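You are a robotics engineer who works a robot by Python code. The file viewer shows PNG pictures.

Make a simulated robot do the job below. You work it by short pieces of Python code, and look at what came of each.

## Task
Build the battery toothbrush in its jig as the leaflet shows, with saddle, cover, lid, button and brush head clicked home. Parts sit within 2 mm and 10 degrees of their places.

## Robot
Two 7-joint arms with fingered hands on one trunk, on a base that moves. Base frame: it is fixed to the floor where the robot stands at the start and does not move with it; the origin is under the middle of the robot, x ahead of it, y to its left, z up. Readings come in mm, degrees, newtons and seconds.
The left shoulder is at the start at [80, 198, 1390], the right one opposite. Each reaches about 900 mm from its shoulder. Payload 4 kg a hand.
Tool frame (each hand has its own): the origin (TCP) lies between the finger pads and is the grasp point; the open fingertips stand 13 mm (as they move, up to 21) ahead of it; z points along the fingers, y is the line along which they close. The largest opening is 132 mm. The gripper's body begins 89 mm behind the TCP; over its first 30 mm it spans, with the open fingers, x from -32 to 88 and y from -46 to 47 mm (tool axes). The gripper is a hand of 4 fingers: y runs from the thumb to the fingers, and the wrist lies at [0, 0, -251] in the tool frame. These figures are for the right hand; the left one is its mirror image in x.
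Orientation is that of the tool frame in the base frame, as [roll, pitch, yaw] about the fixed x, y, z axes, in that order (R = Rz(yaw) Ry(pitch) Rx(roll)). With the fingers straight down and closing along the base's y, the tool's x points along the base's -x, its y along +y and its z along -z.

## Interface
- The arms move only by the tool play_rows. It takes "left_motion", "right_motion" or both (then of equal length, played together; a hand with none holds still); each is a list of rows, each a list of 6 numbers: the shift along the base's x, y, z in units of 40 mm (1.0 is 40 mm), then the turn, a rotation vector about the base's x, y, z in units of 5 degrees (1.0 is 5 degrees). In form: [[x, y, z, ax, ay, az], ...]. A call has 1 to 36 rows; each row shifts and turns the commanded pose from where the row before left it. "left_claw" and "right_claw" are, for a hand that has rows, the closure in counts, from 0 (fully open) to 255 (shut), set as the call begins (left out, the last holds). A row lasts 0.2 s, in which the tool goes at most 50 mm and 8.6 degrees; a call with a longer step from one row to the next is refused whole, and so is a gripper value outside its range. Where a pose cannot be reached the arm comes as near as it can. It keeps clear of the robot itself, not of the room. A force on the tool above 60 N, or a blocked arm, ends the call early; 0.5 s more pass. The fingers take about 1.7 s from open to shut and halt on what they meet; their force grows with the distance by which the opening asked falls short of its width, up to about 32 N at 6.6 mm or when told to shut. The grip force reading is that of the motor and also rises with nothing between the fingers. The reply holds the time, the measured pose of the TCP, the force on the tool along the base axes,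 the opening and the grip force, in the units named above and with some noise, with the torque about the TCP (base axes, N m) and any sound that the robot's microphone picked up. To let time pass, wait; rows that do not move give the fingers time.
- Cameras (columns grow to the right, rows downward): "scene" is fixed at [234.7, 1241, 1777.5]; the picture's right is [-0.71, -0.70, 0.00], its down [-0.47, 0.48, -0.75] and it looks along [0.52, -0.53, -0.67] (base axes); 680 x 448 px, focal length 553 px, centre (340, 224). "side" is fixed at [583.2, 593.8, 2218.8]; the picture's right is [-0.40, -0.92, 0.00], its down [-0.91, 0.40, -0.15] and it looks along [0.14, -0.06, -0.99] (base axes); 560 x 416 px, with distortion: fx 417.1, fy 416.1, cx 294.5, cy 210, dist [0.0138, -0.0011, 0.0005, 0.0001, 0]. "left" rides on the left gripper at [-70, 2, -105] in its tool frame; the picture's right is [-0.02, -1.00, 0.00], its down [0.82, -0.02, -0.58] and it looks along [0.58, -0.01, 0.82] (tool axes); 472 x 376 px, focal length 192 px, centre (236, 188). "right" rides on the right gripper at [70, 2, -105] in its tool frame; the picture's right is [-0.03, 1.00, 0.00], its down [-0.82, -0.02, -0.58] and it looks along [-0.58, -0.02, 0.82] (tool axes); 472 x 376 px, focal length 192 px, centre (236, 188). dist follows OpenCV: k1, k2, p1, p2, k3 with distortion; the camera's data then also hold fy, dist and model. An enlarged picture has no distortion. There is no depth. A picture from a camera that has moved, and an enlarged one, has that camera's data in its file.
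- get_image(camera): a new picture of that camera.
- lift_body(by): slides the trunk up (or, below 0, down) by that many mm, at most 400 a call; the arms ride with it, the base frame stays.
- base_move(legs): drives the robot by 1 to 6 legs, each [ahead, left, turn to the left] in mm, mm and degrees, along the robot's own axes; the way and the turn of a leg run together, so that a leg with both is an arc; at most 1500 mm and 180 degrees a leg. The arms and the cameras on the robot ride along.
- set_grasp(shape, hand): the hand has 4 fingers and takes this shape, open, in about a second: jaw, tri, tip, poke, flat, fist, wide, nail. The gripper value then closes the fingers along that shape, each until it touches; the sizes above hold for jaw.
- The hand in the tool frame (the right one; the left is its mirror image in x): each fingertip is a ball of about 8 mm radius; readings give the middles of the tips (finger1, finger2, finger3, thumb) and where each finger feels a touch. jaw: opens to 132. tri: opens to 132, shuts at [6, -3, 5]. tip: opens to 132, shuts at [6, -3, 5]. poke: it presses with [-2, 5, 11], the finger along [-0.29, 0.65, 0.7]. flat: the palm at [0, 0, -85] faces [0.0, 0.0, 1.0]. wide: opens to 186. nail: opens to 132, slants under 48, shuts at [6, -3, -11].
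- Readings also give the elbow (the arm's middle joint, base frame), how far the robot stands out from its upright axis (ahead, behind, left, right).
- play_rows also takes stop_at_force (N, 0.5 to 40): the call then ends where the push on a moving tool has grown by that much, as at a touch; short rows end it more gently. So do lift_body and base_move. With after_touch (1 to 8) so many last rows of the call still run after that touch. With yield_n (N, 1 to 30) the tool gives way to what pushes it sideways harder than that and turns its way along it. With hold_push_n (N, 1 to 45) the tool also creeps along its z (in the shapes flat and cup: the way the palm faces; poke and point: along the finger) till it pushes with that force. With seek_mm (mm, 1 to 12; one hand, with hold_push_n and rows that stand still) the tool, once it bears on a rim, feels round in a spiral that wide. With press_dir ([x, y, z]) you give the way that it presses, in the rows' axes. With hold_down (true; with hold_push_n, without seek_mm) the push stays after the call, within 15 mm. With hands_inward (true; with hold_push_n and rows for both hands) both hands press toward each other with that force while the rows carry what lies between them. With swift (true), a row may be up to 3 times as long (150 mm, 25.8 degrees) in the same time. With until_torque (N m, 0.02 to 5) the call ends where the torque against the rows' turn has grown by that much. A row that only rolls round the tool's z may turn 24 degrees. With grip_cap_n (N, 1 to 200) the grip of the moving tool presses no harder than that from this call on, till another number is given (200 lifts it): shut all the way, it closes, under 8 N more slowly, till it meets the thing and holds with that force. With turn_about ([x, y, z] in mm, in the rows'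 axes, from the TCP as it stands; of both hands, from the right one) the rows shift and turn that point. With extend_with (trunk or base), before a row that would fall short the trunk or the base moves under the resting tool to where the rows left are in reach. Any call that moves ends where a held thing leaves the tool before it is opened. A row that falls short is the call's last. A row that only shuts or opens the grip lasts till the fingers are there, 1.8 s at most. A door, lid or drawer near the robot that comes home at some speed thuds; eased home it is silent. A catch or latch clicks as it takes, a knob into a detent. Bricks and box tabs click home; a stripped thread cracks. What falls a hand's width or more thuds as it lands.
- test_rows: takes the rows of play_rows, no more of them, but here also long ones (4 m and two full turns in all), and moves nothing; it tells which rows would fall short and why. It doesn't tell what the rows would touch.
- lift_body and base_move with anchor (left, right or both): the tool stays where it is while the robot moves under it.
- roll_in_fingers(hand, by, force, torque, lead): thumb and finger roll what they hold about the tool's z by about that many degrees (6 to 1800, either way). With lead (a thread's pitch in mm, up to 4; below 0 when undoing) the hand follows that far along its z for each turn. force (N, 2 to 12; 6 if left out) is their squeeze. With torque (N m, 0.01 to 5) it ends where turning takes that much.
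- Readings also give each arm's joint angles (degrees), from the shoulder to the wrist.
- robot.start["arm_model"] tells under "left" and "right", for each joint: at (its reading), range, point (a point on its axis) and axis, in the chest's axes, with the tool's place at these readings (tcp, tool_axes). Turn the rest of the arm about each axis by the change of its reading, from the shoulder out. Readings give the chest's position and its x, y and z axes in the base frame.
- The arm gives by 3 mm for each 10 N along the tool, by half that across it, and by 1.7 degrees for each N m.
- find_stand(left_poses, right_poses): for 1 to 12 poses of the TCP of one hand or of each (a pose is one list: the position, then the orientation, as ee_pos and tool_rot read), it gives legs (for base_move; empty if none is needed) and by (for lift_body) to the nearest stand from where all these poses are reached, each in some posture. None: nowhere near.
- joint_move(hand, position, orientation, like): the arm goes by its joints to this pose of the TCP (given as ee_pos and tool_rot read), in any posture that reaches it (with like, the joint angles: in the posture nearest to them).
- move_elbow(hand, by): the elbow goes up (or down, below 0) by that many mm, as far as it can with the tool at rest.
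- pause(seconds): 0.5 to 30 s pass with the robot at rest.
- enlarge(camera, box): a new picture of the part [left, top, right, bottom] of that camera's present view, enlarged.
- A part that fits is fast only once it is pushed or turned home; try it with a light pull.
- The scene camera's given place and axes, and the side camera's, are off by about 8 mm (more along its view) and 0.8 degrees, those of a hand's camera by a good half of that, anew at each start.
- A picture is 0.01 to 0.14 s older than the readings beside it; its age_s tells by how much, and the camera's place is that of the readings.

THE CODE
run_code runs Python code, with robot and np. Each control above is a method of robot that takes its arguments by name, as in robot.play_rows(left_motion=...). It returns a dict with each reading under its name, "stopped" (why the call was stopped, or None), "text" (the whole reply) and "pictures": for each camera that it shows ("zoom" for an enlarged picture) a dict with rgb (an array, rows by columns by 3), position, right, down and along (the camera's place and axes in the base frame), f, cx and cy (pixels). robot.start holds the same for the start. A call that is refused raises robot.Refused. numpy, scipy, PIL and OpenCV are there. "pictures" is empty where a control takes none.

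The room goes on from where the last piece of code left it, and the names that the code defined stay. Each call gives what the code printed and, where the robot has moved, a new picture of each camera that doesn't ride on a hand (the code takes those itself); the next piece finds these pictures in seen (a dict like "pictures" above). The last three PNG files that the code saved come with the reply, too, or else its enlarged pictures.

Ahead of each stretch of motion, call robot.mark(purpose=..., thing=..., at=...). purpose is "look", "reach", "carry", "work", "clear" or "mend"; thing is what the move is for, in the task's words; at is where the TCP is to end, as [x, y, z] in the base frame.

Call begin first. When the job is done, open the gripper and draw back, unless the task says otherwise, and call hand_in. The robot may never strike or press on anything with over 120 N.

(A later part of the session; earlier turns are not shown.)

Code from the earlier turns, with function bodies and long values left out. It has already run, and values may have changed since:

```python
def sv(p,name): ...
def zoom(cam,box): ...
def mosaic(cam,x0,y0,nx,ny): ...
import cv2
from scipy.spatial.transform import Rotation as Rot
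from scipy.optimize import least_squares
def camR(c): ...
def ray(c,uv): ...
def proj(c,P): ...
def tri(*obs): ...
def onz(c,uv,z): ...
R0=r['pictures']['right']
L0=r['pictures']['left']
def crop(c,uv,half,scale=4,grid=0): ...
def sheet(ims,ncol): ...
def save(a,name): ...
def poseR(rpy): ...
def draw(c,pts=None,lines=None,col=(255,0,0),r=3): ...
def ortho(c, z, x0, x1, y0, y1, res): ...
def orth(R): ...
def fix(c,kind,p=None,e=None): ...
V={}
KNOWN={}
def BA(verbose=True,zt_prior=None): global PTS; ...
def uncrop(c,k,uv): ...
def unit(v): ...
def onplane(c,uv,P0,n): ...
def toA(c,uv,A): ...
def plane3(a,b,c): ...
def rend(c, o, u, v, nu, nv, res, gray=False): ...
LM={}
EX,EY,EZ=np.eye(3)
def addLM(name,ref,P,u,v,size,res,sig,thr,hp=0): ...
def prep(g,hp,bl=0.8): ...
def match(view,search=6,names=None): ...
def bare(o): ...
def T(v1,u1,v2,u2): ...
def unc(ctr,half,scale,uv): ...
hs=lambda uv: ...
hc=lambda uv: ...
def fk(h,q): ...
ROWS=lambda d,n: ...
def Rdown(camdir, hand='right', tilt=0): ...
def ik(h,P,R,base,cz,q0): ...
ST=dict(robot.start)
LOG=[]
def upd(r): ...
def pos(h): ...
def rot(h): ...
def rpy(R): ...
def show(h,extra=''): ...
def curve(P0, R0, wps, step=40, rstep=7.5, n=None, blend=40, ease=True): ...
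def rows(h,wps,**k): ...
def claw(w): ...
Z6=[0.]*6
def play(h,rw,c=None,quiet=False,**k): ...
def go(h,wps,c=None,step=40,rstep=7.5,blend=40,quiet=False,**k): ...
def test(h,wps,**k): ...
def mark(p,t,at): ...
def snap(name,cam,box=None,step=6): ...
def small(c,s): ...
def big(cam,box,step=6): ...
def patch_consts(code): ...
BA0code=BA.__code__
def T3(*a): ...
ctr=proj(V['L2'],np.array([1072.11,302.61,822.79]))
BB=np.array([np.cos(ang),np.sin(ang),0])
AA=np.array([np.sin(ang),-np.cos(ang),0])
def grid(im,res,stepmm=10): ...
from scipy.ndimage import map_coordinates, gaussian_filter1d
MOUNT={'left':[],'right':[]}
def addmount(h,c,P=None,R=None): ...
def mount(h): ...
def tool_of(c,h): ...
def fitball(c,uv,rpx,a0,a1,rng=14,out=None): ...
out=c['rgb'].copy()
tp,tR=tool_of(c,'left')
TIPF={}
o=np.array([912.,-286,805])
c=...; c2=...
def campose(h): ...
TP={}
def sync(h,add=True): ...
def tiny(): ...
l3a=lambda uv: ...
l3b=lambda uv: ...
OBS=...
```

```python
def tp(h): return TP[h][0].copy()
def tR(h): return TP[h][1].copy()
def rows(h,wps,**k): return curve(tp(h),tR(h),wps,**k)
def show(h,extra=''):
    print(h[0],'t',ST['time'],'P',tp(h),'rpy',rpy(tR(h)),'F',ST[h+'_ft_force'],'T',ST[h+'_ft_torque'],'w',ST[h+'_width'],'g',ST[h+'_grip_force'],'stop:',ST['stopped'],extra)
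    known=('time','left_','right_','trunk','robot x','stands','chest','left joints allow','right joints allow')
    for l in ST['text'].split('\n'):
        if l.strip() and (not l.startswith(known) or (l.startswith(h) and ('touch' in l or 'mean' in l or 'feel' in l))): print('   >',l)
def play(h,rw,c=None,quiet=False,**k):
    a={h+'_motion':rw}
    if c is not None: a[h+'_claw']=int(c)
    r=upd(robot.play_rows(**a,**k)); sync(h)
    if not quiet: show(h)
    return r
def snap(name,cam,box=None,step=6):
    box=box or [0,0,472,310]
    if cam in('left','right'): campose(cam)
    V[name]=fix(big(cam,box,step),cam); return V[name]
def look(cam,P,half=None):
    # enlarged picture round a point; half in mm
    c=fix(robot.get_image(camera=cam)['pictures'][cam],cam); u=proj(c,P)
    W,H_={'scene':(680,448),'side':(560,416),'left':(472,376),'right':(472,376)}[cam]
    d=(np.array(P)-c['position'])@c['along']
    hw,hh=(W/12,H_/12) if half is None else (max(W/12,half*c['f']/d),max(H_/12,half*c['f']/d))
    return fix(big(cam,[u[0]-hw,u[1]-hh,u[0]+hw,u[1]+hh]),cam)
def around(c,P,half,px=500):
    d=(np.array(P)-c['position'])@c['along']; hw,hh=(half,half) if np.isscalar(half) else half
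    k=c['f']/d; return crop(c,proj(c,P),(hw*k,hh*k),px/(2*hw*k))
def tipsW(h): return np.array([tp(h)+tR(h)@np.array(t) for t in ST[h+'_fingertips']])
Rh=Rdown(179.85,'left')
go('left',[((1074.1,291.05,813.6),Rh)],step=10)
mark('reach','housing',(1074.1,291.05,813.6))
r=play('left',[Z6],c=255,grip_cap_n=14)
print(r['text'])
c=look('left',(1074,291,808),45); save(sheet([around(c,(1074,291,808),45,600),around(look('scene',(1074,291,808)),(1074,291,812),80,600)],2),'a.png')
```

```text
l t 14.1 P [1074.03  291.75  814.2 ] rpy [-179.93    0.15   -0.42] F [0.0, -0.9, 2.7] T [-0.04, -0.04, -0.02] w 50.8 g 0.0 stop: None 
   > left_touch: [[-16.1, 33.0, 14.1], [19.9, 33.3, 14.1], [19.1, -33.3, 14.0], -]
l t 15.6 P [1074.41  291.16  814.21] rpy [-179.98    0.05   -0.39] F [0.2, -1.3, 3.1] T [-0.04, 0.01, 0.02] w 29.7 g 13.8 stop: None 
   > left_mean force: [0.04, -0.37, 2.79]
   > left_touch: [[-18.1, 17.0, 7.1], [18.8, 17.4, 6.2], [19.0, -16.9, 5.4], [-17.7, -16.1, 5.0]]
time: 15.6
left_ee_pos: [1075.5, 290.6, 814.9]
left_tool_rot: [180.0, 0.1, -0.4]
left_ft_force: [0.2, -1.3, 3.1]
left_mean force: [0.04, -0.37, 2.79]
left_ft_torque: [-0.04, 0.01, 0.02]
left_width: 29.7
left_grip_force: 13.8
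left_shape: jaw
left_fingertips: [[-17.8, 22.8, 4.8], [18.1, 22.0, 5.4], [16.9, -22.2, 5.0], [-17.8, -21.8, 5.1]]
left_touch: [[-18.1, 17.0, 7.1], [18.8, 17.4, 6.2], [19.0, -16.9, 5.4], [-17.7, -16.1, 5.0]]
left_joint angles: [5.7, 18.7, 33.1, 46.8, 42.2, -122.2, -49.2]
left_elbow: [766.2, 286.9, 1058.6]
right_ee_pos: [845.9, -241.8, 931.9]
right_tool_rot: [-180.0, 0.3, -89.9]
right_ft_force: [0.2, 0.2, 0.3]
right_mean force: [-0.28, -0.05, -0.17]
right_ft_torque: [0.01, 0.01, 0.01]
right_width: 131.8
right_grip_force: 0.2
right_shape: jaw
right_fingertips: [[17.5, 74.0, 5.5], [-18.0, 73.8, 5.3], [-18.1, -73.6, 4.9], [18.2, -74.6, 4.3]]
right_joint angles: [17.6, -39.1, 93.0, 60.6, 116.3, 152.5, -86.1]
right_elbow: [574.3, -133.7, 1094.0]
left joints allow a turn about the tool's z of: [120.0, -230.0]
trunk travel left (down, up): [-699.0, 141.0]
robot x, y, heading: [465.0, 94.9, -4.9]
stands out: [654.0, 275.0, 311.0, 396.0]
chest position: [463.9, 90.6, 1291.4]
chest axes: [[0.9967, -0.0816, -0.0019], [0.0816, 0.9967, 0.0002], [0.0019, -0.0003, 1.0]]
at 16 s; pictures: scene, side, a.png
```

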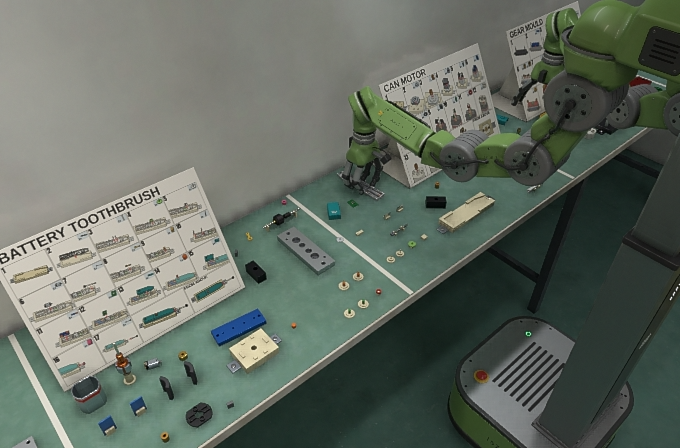

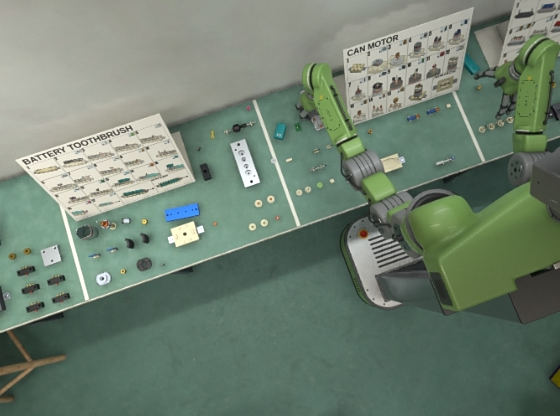

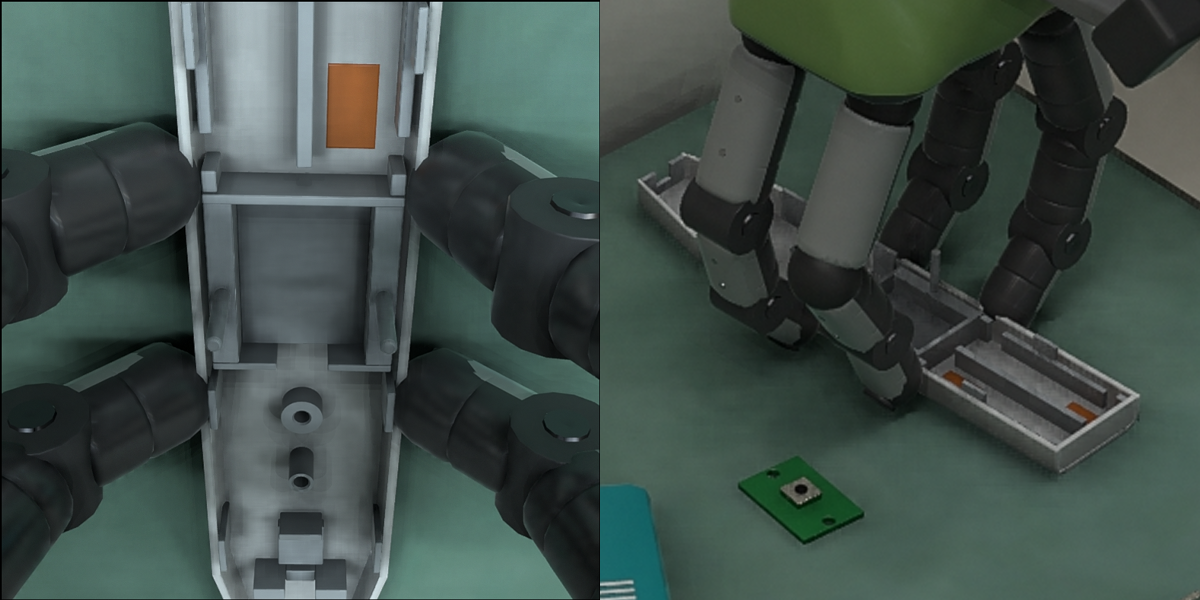

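```python
HG=dict(tp=tp('left'),tR=tR('left'))
def safe(h,rw):
    t=robot.test_rows(**{h+'_motion':rw})['text']
    if 'short' in t: print('NOT IN REACH:',t.split('\n')[0]); return False
    return True
def go(h,wps,c=None,step=40,rstep=7.5,blend=40,quiet=False,check=True,**k):
    rw=rows(h,wps,step=step,rstep=rstep,blend=blend)
    if check and not safe(h,rw): raise RuntimeError('out of reach')
    for i in range(0,len(rw),36):
        r=play(h,rw[i:i+36],c,quiet,**k)
        if r['stopped']: break
    return r
JC=(PTS['boltL']+PTS['boltR'])/2; print(JC)
def J(a,b,z): return np.array([JC[0],JC[1],0])+a*AA+b*BB+z*EZ
Rj=Rdown(85.0,'left'); Pj=J(-8.2,-0.4,840); print(Pj)
mark('carry','housing',J(-8.2,-0.4,827.3))
P=tp('left')
go('left',[(P+[0,0,50],None),((935,285,872),None),(Pj+[0,0,25],Rj),(Pj,Rj)],step=32,rstep=7)
snap('L4','left'); print(match('L4',5,names=[k for k in LM if k.startswith(('can','t'))]))
save(small(V['L4'],0.5),'a.png')
print(ST['left_joint angles'],ST['left_elbow'])
```

```text
[795.07 177.11 805.  ]
[795.35 185.31 840.  ]
l t 20.5 P [796.02 185.66 839.35] rpy [179.66   0.05 -95.07] F [-0.2, 0.3, -0.4] T [0.0, 0.04, -0.02] w 29.7 g 13.6 stop: None 
   > left_touch: [[-18.2, 17.1, 5.4], [18.6, 17.0, 5.0], [18.3, -15.9, 5.1], [-18.1, -16.5, 4.6]]
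5
[-17.5, -38.4, 49.5, 102.6, 62.5, -150.8, -100.4] [523.7, 297.6, 1001.2]
at 21 s; pictures: scene, side, a.png
```

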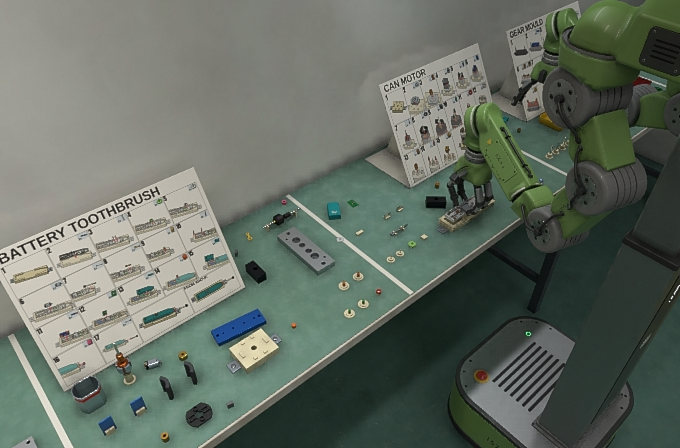

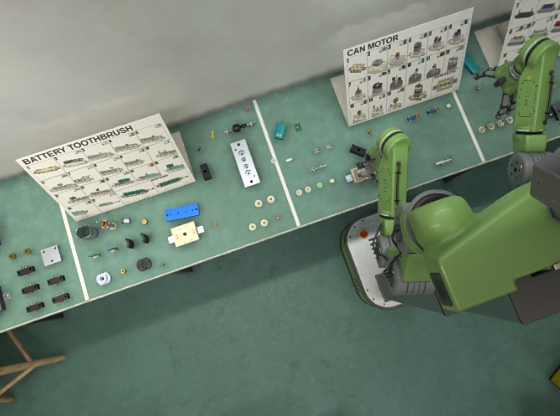

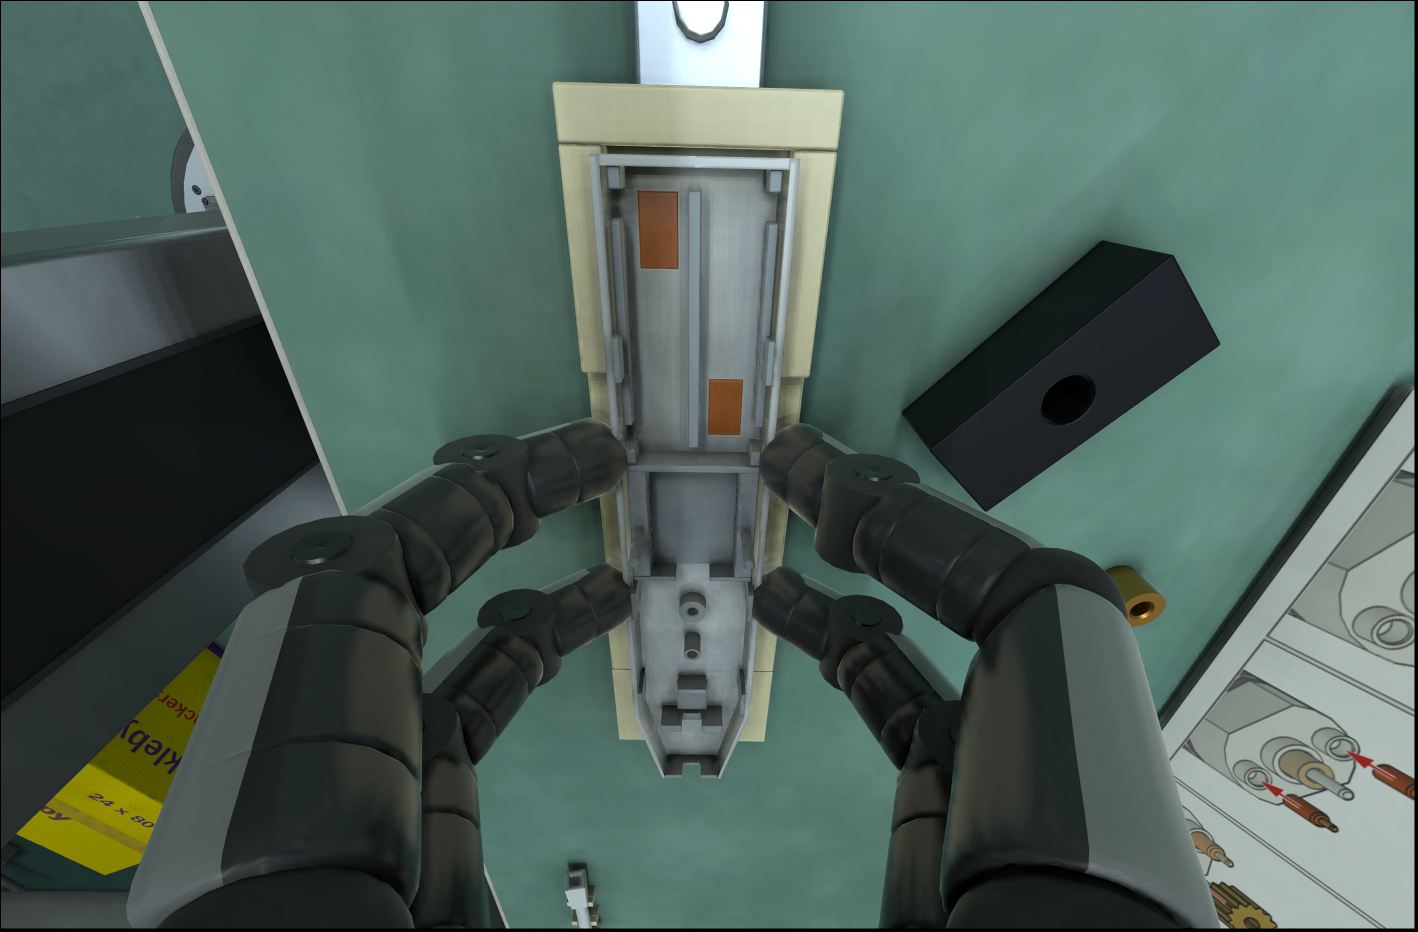

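```python
c=V['L4']
def corner(c,uv,win=5):
    g=cv2.cvtColor(c['rgb'],cv2.COLOR_RGB2GRAY)
    return cv2.cornerSubPix(g,np.array([[uv]],np.float32),(win,win),(-1,-1),(3,50,1e-3))[0,0]
jc={'jRN':(1107,165),'jRF':(1688,182),'jFN':(1238,1478),'jFF':(1527,1482),'jWN':(1163,744),'jWF':(1620,753)}
for k,uv in jc.items():
    u=corner(c,uv,6); P=onz(c,u,818); print(k,u,(P-JC)@AA,(P-JC)@BB)
hc_={'rearR':(1181,309),'rearL':(1598,318),'noseR':(1329,1554),'noseL':(1440,1555)}
zh=tp('left')[2]-14.2+10
for k,uv in hc_.items():
    u=corner(c,uv,4); P=onz(c,u,zh); print(k,u,(P-JC)@AA,(P-JC)@BB)
# expected from the grip
for k in ('rearR','rearL','noseR','noseL','boss1','boss2'):
    P=tp('left')+tR('left')@HG['tR'].T@(PTS['h_'+k]-HG['tp']); print('exp',k,(P-JC)@AA,(P-JC)@BB,P[2],proj(c,P))
cs=look('scene',J(0,0,820),90)
save(np.vstack([grid(rend(c,J(0,0,818),AA,BB,1401,401,0.15),0.15),grid(rend(c,J(0,0,zh),AA,BB,1401,401,0.15),0.15),grid(rend(cs,J(0,0,zh),AA,BB,1401,401,0.15),0.15)]),'a.png')
```

```text
jRN [1105.62  164.56] -89.22456252586163 -24.67453962628458
jRF [1685.21  180.51] -89.2483231176965 24.51141741520288
jFN [1238.38 1478.37] 84.55114636782439 -24.98777072919824
jFF [1527.79 1482.58] 84.1549293771219 24.77353141645545
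jWN [1164.77  743.44] -40.63526881869409 -24.69132685837455
jWF [1617.81  752.16] -40.89004170521703 24.77217218893464
rearR [1177.31  306.57] -79.52891413014088 -16.54376222529465
rearL [1600.75  316.62] -79.62292870567029 16.28319983305205
noseR [1329.77 1554.69] 80.72224786551958 -8.050785252013759
noseL [1440. 1555.] 80.247975415911 9.34371748254752
exp rearR -78.93537062129153 -16.297300604010406 834.9187273611459 [1181.74  316.03]
exp rearL -78.9093291079654 16.628314595766476 834.9950666840257 [1603.86  327.92]
exp noseR 80.42327604749131 -8.880337426135608 835.219227505237 [1324.44 1553.84]
exp noseL 80.81471072227146 9.001402718580847 834.8510108551066 [1437.69 1555.45]
exp boss1 16.595514313551096 -0.03358637935838937 830.5370355761903 [1384.06 1225.21]
exp boss2 28.96009051316864 0.008347396857683946 833.4481362692961 [1383.13 1310.59]
at 21 s; pictures: a.png
```

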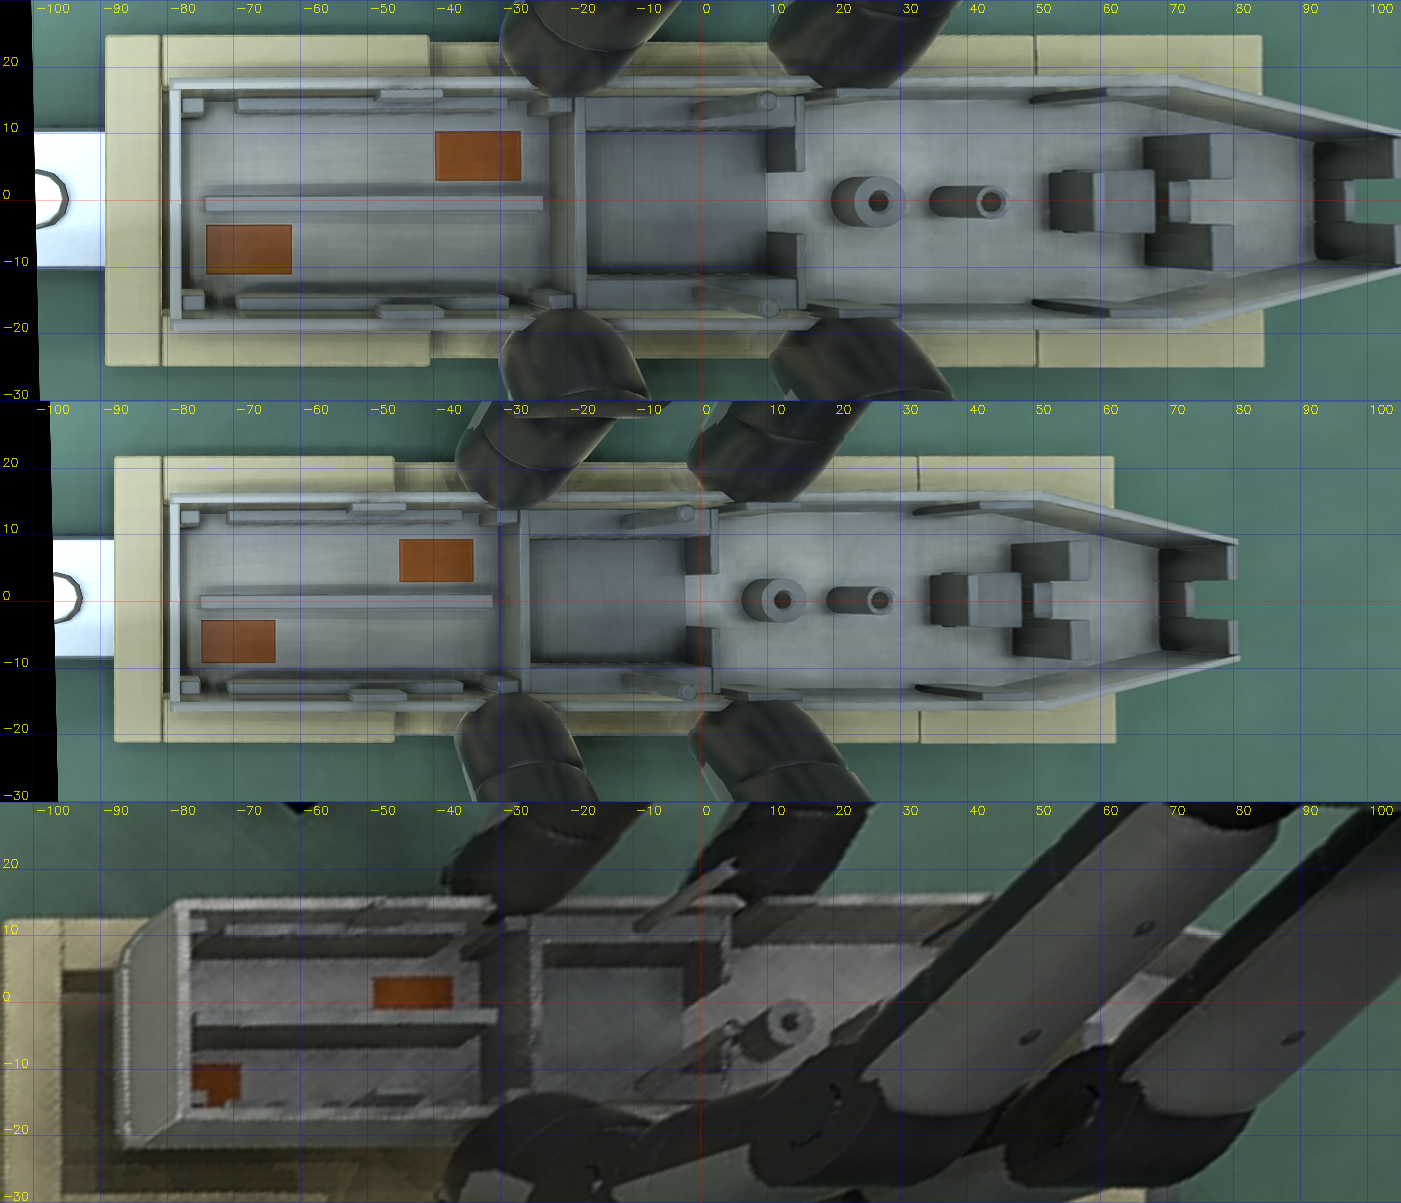

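```python
# jig corners into the calibration
sa=lambda a,b: proj(V['SA'],J(a,b,817.8))
for k,(a,b) in {'jRN':(-87,-25),'jRF':(-87,24.6),'jFN':(86.3,-25),'jFF':(86.3,24.8),'jWF':(-38.4,24.7)}.items():
    u=corner(V['L4'],jc[k],6); OBS.append(('L4',k,u[0],u[1],1.2))
    for v in ('SA','CA','R1'):
        if (v,k) in (('R1','jRN'),('CA','jRN'),('CA','jFN'),('SA','jRN'),('SA','jFN'),('R1','jFN')): continue
        u0=proj(V[v],J(a,b,817.7)); u=corner(V[v],u0,3); 
        if np.linalg.norm(u-u0)<2.5: OBS.append((v,k,u[0],u[1],0.7))
        print(k,v,u-u0)
P=tp('left')-0.85*AA-0.26*BB; R=Rot.from_euler('z',-0.25,degrees=True).as_matrix()@Rdown(np.degrees(np.arctan2(-tR('left')[1,0],-tR('left')[0,0])),'left')
go('left',[([P[0],P[1],834],R)],step=5,check=False)
c=snap('L5','left',[150,0,320,280])
zh=tp('left')[2]-14.2+10
for k,uv in jc.items():
    u=corner(c,proj(c,onz(V['L4'],corner(V['L4'],uv,6),818)),6); Q=onz(c,u,818); print(k,round((Q-JC)@AA,2),round((Q-JC)@BB,2))
save(np.vstack([grid(rend(c,J(0,0,818),AA,BB,1401,401,0.15),0.15),grid(rend(c,J(0,0,zh),AA,BB,1401,401,0.15),0.15)]),'a.png')
```

```text
jRF SA [-0.27  0.34]
jRF CA [-0.13  0.62]
jRF R1 [ 0.77 -0.67]
jFF SA [ 0.1 -0.3]
jFF CA [ 0.04 -0.53]
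jFF R1 [-0.84  0.18]
jWF SA [-0.97  0.04]
jWF CA [-0.07  0.15]
jWF R1 [ 0.56 -0.71]
l t 21.3 P [796.57 185.85 834.05] rpy [-179.64    0.01  -95.17] F [0.0, 0.5, -0.3] T [-0.01, 0.05, 0.01] w 29.7 g 13.9 stop: None 
   > left_touch: [[-18.2, 16.7, 5.2], [18.1, 17.5, 5.0], [17.8, -15.6, 5.0], [-18.4, -15.8, 5.0]]
jRN -89.22 -24.67
jRF -89.25 24.51
jFN 84.11 -24.57
jFF 83.8 25.09
jWN -40.64 -24.69
jWF -40.82 24.3
at 21 s; pictures: scene, side, a.png
```

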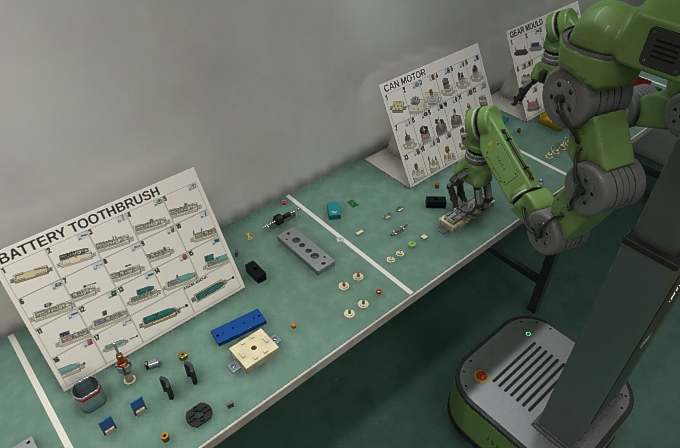

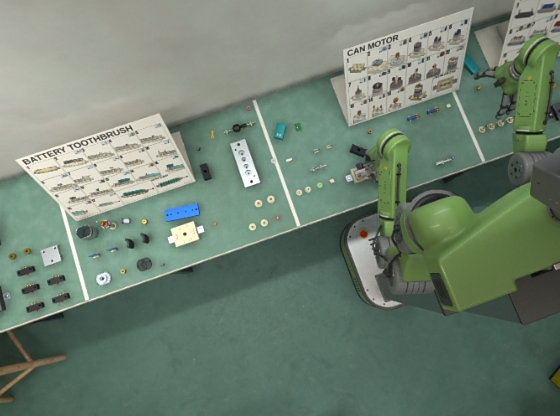

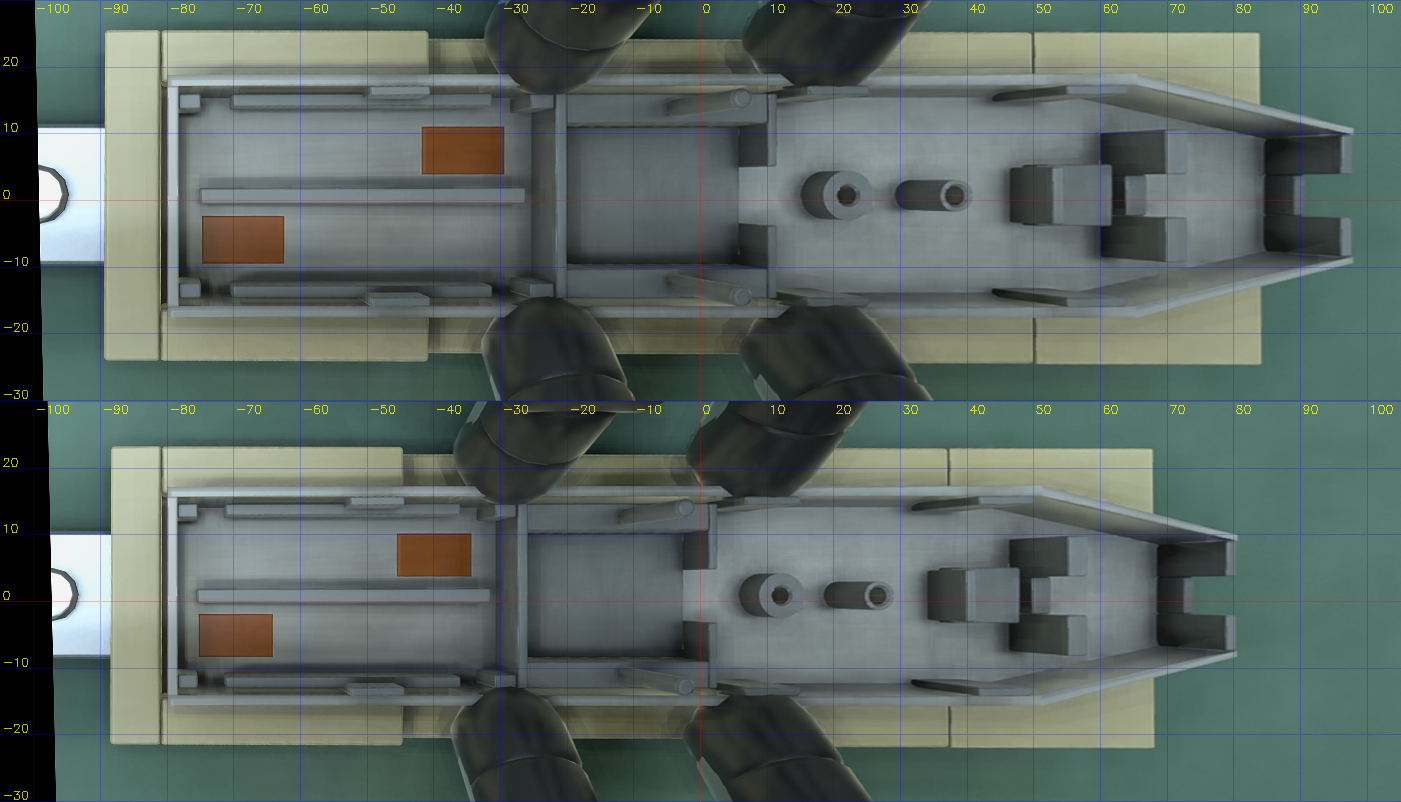

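```python
P=tp('left')-0.7*AA-0.2*BB; P[2]=826.6
P1=P.copy(); P1[2]=832.5
go('left',[(P1,None),(P,None)],step=2.5,blend=1,check=False,stop_at_force=6)
c=snap('L6','left',[150,0,320,280])
zh=tp('left')[2]-14.2+10
save(np.vstack([grid(rend(c,J(0,0,818),AA,BB,1401,401,0.15),0.15),grid(rend(c,J(0,0,823),AA,BB,1401,401,0.15),0.15),grid(rend(look('scene',J(0,0,820),90),J(0,0,823),AA,BB,1401,401,0.15),0.15)]),'a.png')
```

```text
l t 22.5 P [795.38 186.59 826.69] rpy [-179.73    0.15  -95.12] F [0.7, -0.7, 0.3] T [0.03, 0.02, -0.01] w 30.0 g 13.8 stop: None 
   > left_touch: [[-17.6, 16.8, 4.9], [17.9, 17.3, 5.0], [17.8, -15.6, 4.9], [-17.8, -16.3, 5.5]]
at 23 s; pictures: scene, side, a.png
```

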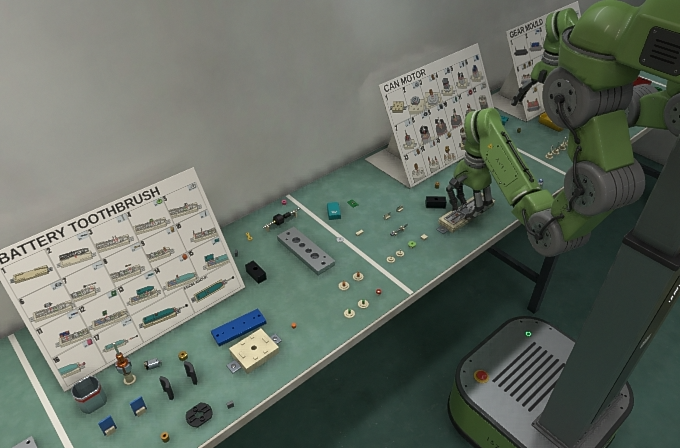

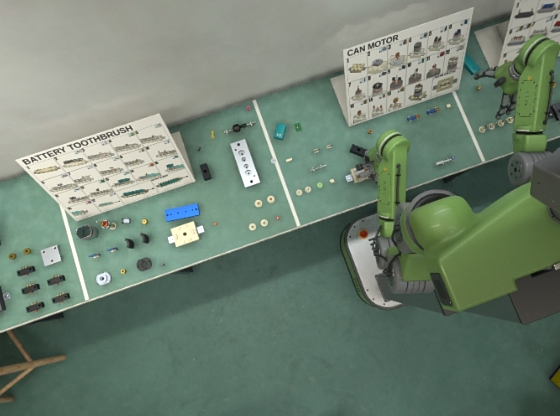

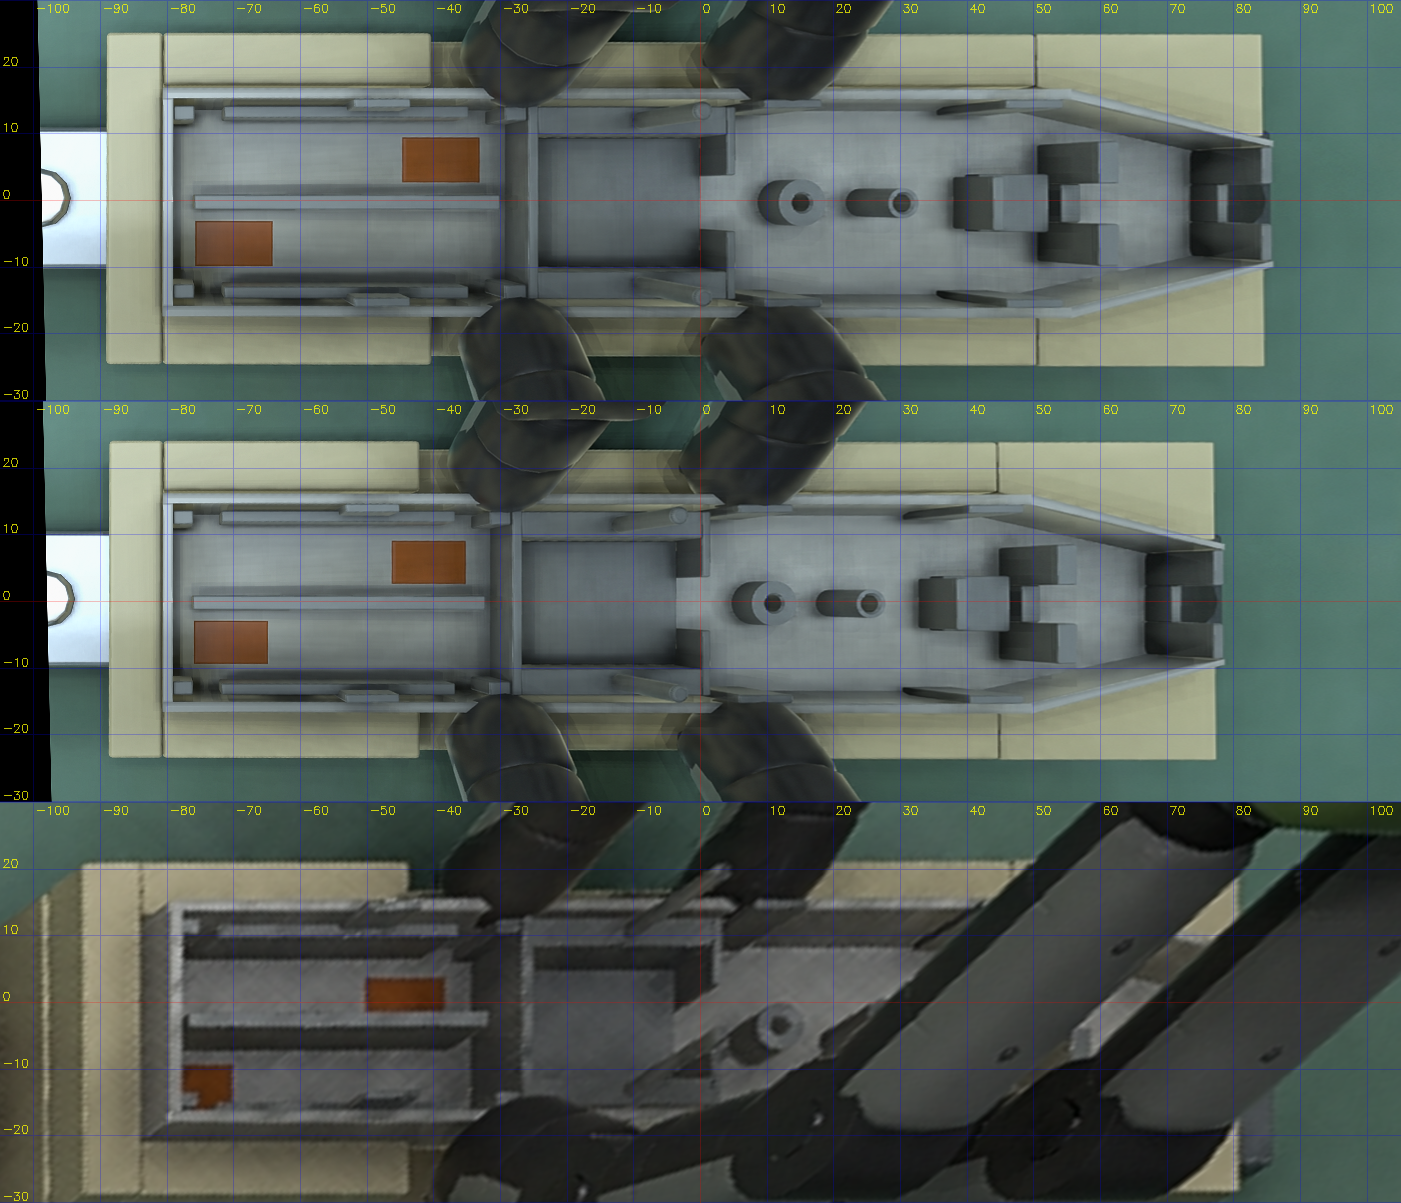

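```python
play('left',[[0,0,-0.9/40,0,0,0],Z6,Z6])
mark('clear','housing',tp('left')+[0,0,0])
play('left',[Z6,Z6],c=claw(46))
c=snap('L7','left',[150,0,320,280])
save(np.vstack([grid(rend(c,J(0,0,823),AA,BB,1401,341,0.15),0.15)]),'a.png')
pinS=[(266,699),(318,681)]; pinC=[(486,822),(541,785)]
save(sheet([crop(V['S1'],pinS[0],28,7),crop(V['C1'],(486,832),28,7),crop(V['S1'],pinS[1],28,7),crop(V['C1'],(541,796),28,7)],4),'b.png')
```

```text
l t 23.2 P [795.21 186.38 826.31] rpy [-179.67    0.16  -95.12] F [2.7, -0.4, 0.7] T [0.0, -0.02, -0.03] w 30.0 g 13.6 stop: None 
   > left_mean force: [1.62, 0.22, 0.49]
   > left_touch: [[-17.9, 16.9, 5.1], [17.9, 17.2, 5.4], [17.9, -15.9, 5.4], [-17.7, -16.2, 5.0]]
l t 24.6 P [795.48 186.18 826.24] rpy [-179.62    0.12  -95.08] F [-0.1, -0.3, 0.8] T [0.02, 0.01, 0.02] w 47.0 g 0.0 stop: None 
   > left_mean force: [0.54, 0.08, 0.67]
at 25 s; pictures: scene, side, a.png, b.png
```

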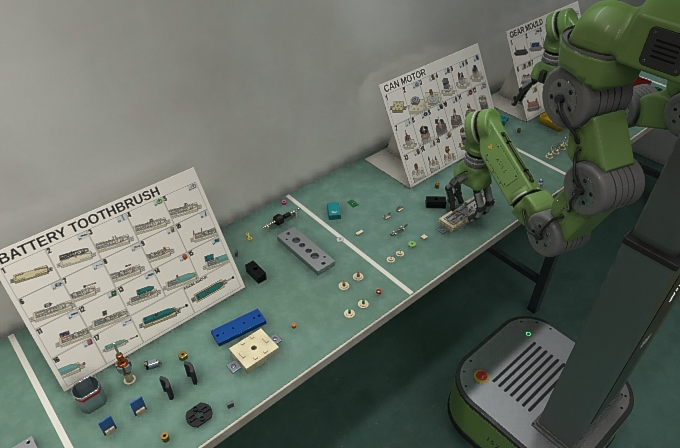

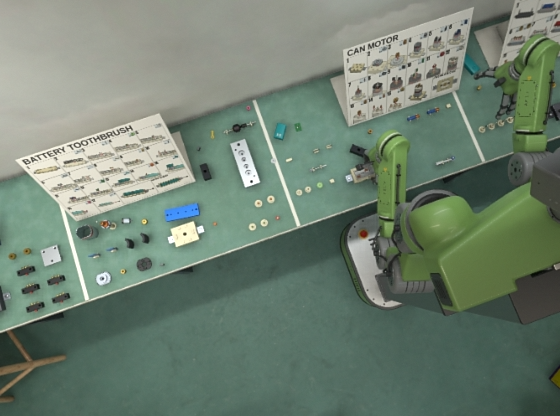

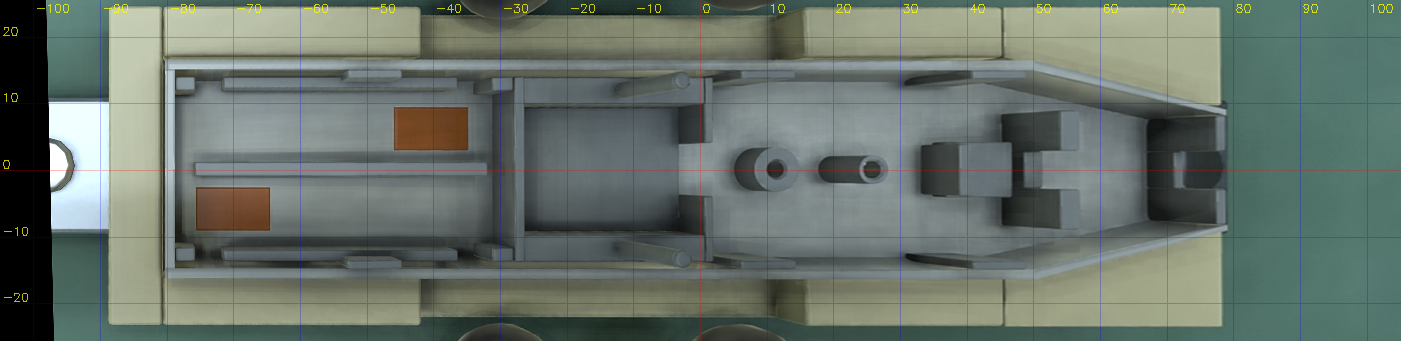

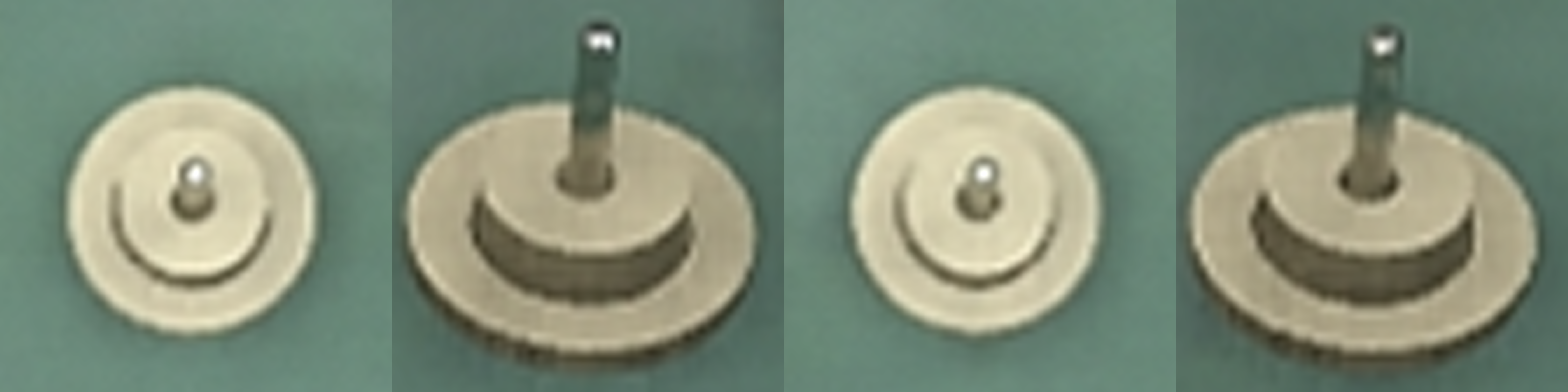

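```python
def gray(c):
    if '_g' not in c or c['_g'][0] is not c['rgb']: c['_g']=(c['rgb'],cv2.GaussianBlur(c['rgb'].astype(np.float32),(0,0),0.8))
    return c['_g'][1]
def sample_edges(c,P,Tn,rng,minc=4,pol=None,wts=(1,1,1)):
    g=gray(c); u=proj(c,P); t=proj(c,P+0.05*Tn)-u; t/=np.linalg.norm(t,axis=1,keepdims=True)+1e-12; n=np.c_[-t[:,1],t[:,0]]
    s=np.arange(-rng-2,rng+2.01,0.25); prof=0
    ch=[]
    for k in range(3):
        p=0
        for o in (-1.5,0,1.5):
            xy=u[:,None,:]+s[None,:,None]*n[:,None,:]+o*t[:,None,:]
            p=p+map_coordinates(g[...,k],[xy[...,1],xy[...,0]],order=1,mode='nearest')/3
        ch.append(gaussian_filter1d(p,2.5,axis=1,order=1)*4*wts[k])
    d=np.sqrt(sum(x**2 for x in ch)/3) if pol is None else np.maximum(0,np.asarray(pol).reshape(-1,1)*sum(ch)/3)
    d=d[:,8:-8]; s=s[8:-8]; k=d.argmax(1); i=np.arange(len(P)); h,w=g.shape[:2]
    ok=(k>0)&(k<len(s)-1)&(d[i,k]>minc)&(u[:,0]>rng+4)&(u[:,0]<w-rng-8)&(u[:,1]>rng+4)&(u[:,1]<h-rng-8)
    k=np.clip(k,1,len(s)-2); off=s[k]+0.25*0.5*(d[i,k-1]-d[i,k+1])/(d[i,k-1]-2*d[i,k]+d[i,k+1]-1e-9)
    return u+off[:,None]*n,n,ok
def segpts(segs,ds=1.0):
    P=[];Tn=[]
    for a,b in segs:
        a=np.array(a,float);b=np.array(b,float);L=np.linalg.norm(b-a);m=max(3,int(L/ds))
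        for t in (np.arange(m)+.5)/m: P.append(a+t*(b-a));Tn.append((b-a)/L)
    return np.array(P),np.array(Tn)
def circpts(C,r,a0=0,a1=360,n=48,ax=None):
    u,v=(EX,EY) if ax is None else ax
    a=np.radians(np.linspace(a0,a1,n,endpoint=False))[:,None]
    return np.array(C)+r*(np.cos(a)*u+np.sin(a)*v),-np.sin(a)*u+np.cos(a)*v
def fitmodel(cams,model,x0,sig,rngs=(10,5,3),minc=4,sc=0.7):
    # model(x,cam) -> points, tangents[, polarity]
    x0=np.array(x0,float); x=x0.copy(); sig=np.array(sig,float)
    for rng in rngs:
        ms=[]
        for c in cams:
            m=model(x,c); ms.append(sample_edges(c,m[0],m[1],rng if c['kind'] in('left','right') else max(1.5,rng/2.5),minc,m[2] if len(m)>2 else None))
        def res(xx,rob=True):
            out=[]
            for c,(q,n,ok) in zip(cams,ms):
                e=((proj(c,model(xx,c)[0])-q)*n).sum(1)[ok]; s=sc*max(1,rng/3)
                out.append(np.sign(e)*np.sqrt(np.log1p((e/s)**2)) if rob else e)
            return np.concatenate(out+([(xx-x0)/sig] if rob else []))
        x=least_squares(res,x,x_scale=sig).x
    e=res(x,False)
    return x,(len(e),round(float((np.abs(e)<1).mean()),2),round(float(np.median(np.abs(e))),2))
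def rigid(x,P,C): return (P-C)@Rot.from_rotvec(np.radians(x[3:6])).as_matrix().T+C+x[:3]
# jig outline (top of the walls)
def jigsegs(p):
    a0,a1,w,z,g0,g1=p
    return [(J(a0,-w+1,z),J(a0,w-1,z)),(J(a0+1,w,z),J(g0-1,w,z)),(J(a0+1,-w,z),J(g0-1,-w,z)),(J(g1+1,w,z),J(a1-1,w,z)),(J(g1+1,-w,z),J(a1-1,-w,z)),
            (J(a1,13,z),J(a1,w-1,z)),(J(a1,-13,z),J(a1,-w+1,z))]
for v in ('L4','L5','L6','L7'):
    def m(x,c):
        P,Tn=segpts(jigsegs((-86.7,86.7,24.75,817.6,-38.4,21.6)),1.0); P=P+(x[6]*((P-JC)@AA)/86.7)[:,None]*AA+(x[7]*((P-JC)@BB)/24.75)[:,None]*BB
        return rigid(x,P,J(0,0,817.6)),Tn
    x,q=fitmodel([V[v]],m,[*(-2.3*AA),0,0,0,0,0],[2,2,2,1,1,1,.001,.3]); print(v,'a,b,z',x[:3]@AA,x[:3]@BB,x[2],'rot',x[3:],q)
for i,(s,c_) in enumerate([((195,172),(601-392,38)),((984-784,172),(1384-1176,42))]):
    print(T('S1',unc(pinS[i],28,7,s),'C1',unc([(486,832),(541,796)][i],28,7,c_)))
for i,(s,c_) in enumerate([((192,201),(585-392,178)),((978-784,202),(1368-1176,181))]):
    print(T('S1',unc(pinS[i],28,7,s),'C1',unc([(486,832),(541,796)][i],28,7,c_)))
tiny()
```

```text
L4 a,b,z -2.623676000775202 -0.03201187908413536 0.5695786694674552 rot [-0.02  0.33 -0.04 -0.    0.11] (251, 0.99, 0.08)
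L5 a,b,z -2.731146085658549 0.5511637581923283 0.23819804631640812 rot [-0.09  0.37 -0.18 -0.    0.11] (262, 0.99, 0.07)
L6 a,b,z -2.4047604208907294 0.1936523869251816 0.43441875736583485 rot [ 0.03  0.39 -0.11 -0.    0.09] (278, 0.99, 0.09)
L7 a,b,z -2.4260213244857467 0.6311793368939967 1.088429789330055 rot [-0.02  0.3  -0.07  0.    0.09] (284, 1.0, 0.11)
(array([827.91, 453.37, 817.24]), [0.15, 0.15])
(array([825.25, 421.52, 817.18]), [0.07, 0.07])
(array([827.86, 453.52, 805.84]), [0.04, 0.04])
(array([825.14, 421.67, 805.9 ]), [0.02, 0.02])
at 25 s; pictures: z.png
```

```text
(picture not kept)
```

```python
OBS[:]=[o for o in OBS if not o[1].startswith('j')]
JP=(-86.7,86.7,24.85,817.6,-38.4,21.6)
JK={'jRN':(-86.7,-24.85),'jRF':(-86.7,24.85),'jFN':(86.7,-24.85),'jFF':(86.7,24.85)}
def jigfit(c,x0=None,rngs=(10,5,3),sig=(2,2,2,.5,.5,.5)):
    P,Tn=segpts(jigsegs(JP),1.0)
    return fitmodel([c],lambda x,c:(rigid(x,P,J(0,0,JP[3])),Tn),np.zeros(6) if x0 is None else x0,sig,rngs=rngs,sc=0.4)
ims=[]
for v in ('L4','L5','L6','L7','SA','CA','R1'):
    x,q=jigfit(V[v],[*(-2.5*AA),0,0,0] if v[0]=='L' else None,rngs=(10,5,3) if v[0]=='L' else (4,3,2)); print(v,x,q)
    for k,(a,b) in JK.items():
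        if v=='R1' and k[1]=='R': continue
        u=proj(V[v],rigid(x,J(a,b,JP[3])[None],J(0,0,JP[3]))[0]); OBS.append((v,k,u[0],u[1],0.4))
    if v in('SA','CA','R1'):
        cc=around(V[v],J(0,0,817),(110,70),600); ims.append(draw(cc,lines=[rigid(x,np.array(s),J(0,0,JP[3])) for s in jigsegs(JP)]))
save(sheet(ims,3),'a.png')
HSIG=np.array([.3,.3,.3,.08,.08,.08]); BA.__code__=patch_consts(BA0code)
BA(zt_prior=(800,0.3))
for k in JK: print(k,PTS[k])
print(np.linalg.norm(PTS['jRN']-PTS['jFN']),np.linalg.norm(PTS['jRN']-PTS['jRF']))
for k,(u,P) in TIPF.items(): print(k,PTS['L3'+k]-P)
print(mount('left')[1].T@mount('left')[0],np.std([m[0] for m in MOUNT['left']],0),len(MOUNT['left']))
```

```text
L4 [ 0.19  2.61  0.59 -0.01  0.33 -0.04] (251, 0.99, 0.08)
L5 [ 0.78  2.67  0.26 -0.08  0.37 -0.18] (262, 0.99, 0.07)
L6 [ 0.39  2.38  0.41  0.02  0.39 -0.11] (278, 0.99, 0.09)
L7 [ 0.83  2.37  1.05 -0.04  0.3  -0.07] (284, 1.0, 0.11)
SA [-0.4   0.89  2.28 -0.04 -0.06  0.01] (285, 1.0, 0.11)
CA [-1.49  2.85  2.42 -0.08 -0.04  0.07] (285, 1.0, 0.07)
R1 [-1.37 -0.53  1.89 -0.12  0.03  0.11] (249, 0.97, 0.08)
side [-0.63 -4.58  3.74  0.17 -0.52 -0.52] sd [1.11 1.93 1.28 0.07 0.04 0.05]
scene [-7.75 -4.69 15.45 -0.27 -0.37  0.13] sd [1.5  1.14 1.31 0.04 0.05 0.04]
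left [ 1.85 -0.08 -0.13 -0.03 -0.26 -0.03] sd [0.28 0.35 0.31 0.08 0.08 0.06]
right [-0.75  2.06 -4.52 -0.75  0.21  0.08] sd [0.69 0.59 0.53 0.08 0.08 0.08]
zt 799.7702449680257 0.2681502834670619 its 20
C1 19 med 0.33 p90 1.13 
C2 7 med 0.17 p90 0.77 
C3 3 med 0.3 p90 0.64 
CA 210 med 0.08 p90 0.35 
L2 19 med 0.3 p90 0.72 [-0.27 -0.21  0.14 -0.07  0.05 -0.06]
L3 16 med 0.3 p90 0.92 [-0.29  0.34 -0.08  0.07  0.04 -0.02]
L4 9 med 0.13 p90 0.37 [ 0.27 -0.21 -0.02 -0.04 -0.04 -0.03]
L5 4 med 0.15 p90 0.25 [-0.32 -0.32  0.31 -0.    0.03  0.09]
L6 4 med 0.06 p90 0.09 [ 0.09  0.04  0.1  -0.05 -0.02  0.03]
L7 4 med 0.07 p90 0.12 [-0.2  -0.06 -0.46  0.01  0.03 -0.01]
R1 39 med 0.12 p90 0.56 [-0.05  0.09  0.03 -0.    0.03 -0.02]
R2 23 med 0.3 p90 0.47 [ 0.16 -0.07  0.21  0.04 -0.01 -0.04]
R3 28 med 0.21 p90 0.49 [-0.06  0.13 -0.21 -0.06  0.    0.06]
S1 20 med 0.34 p90 1.01 
S2 7 med 0.23 p90 0.96 
S3 2 med 0.54 p90 0.78 
SA 212 med 0.11 p90 0.4 
jRN [777.76 266.9  817.68]
jRF [827.45 262.68 817.72]
jFN [763.03  93.35 817.68]
jFF [812.78  89.14 817.64]
174.16788526468846 49.86192392747094
nl [ 0.07  0.23 -0.03]
nr [ 0.18 -0.02  0.08]
fl [0.52 0.24 0.34]
fr [ 0.57 -0.22  0.39]
[ 69.77  -0.84 105.12] [0.83 0.81 0.64] 10
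at 25 s; pictures: a.png
```

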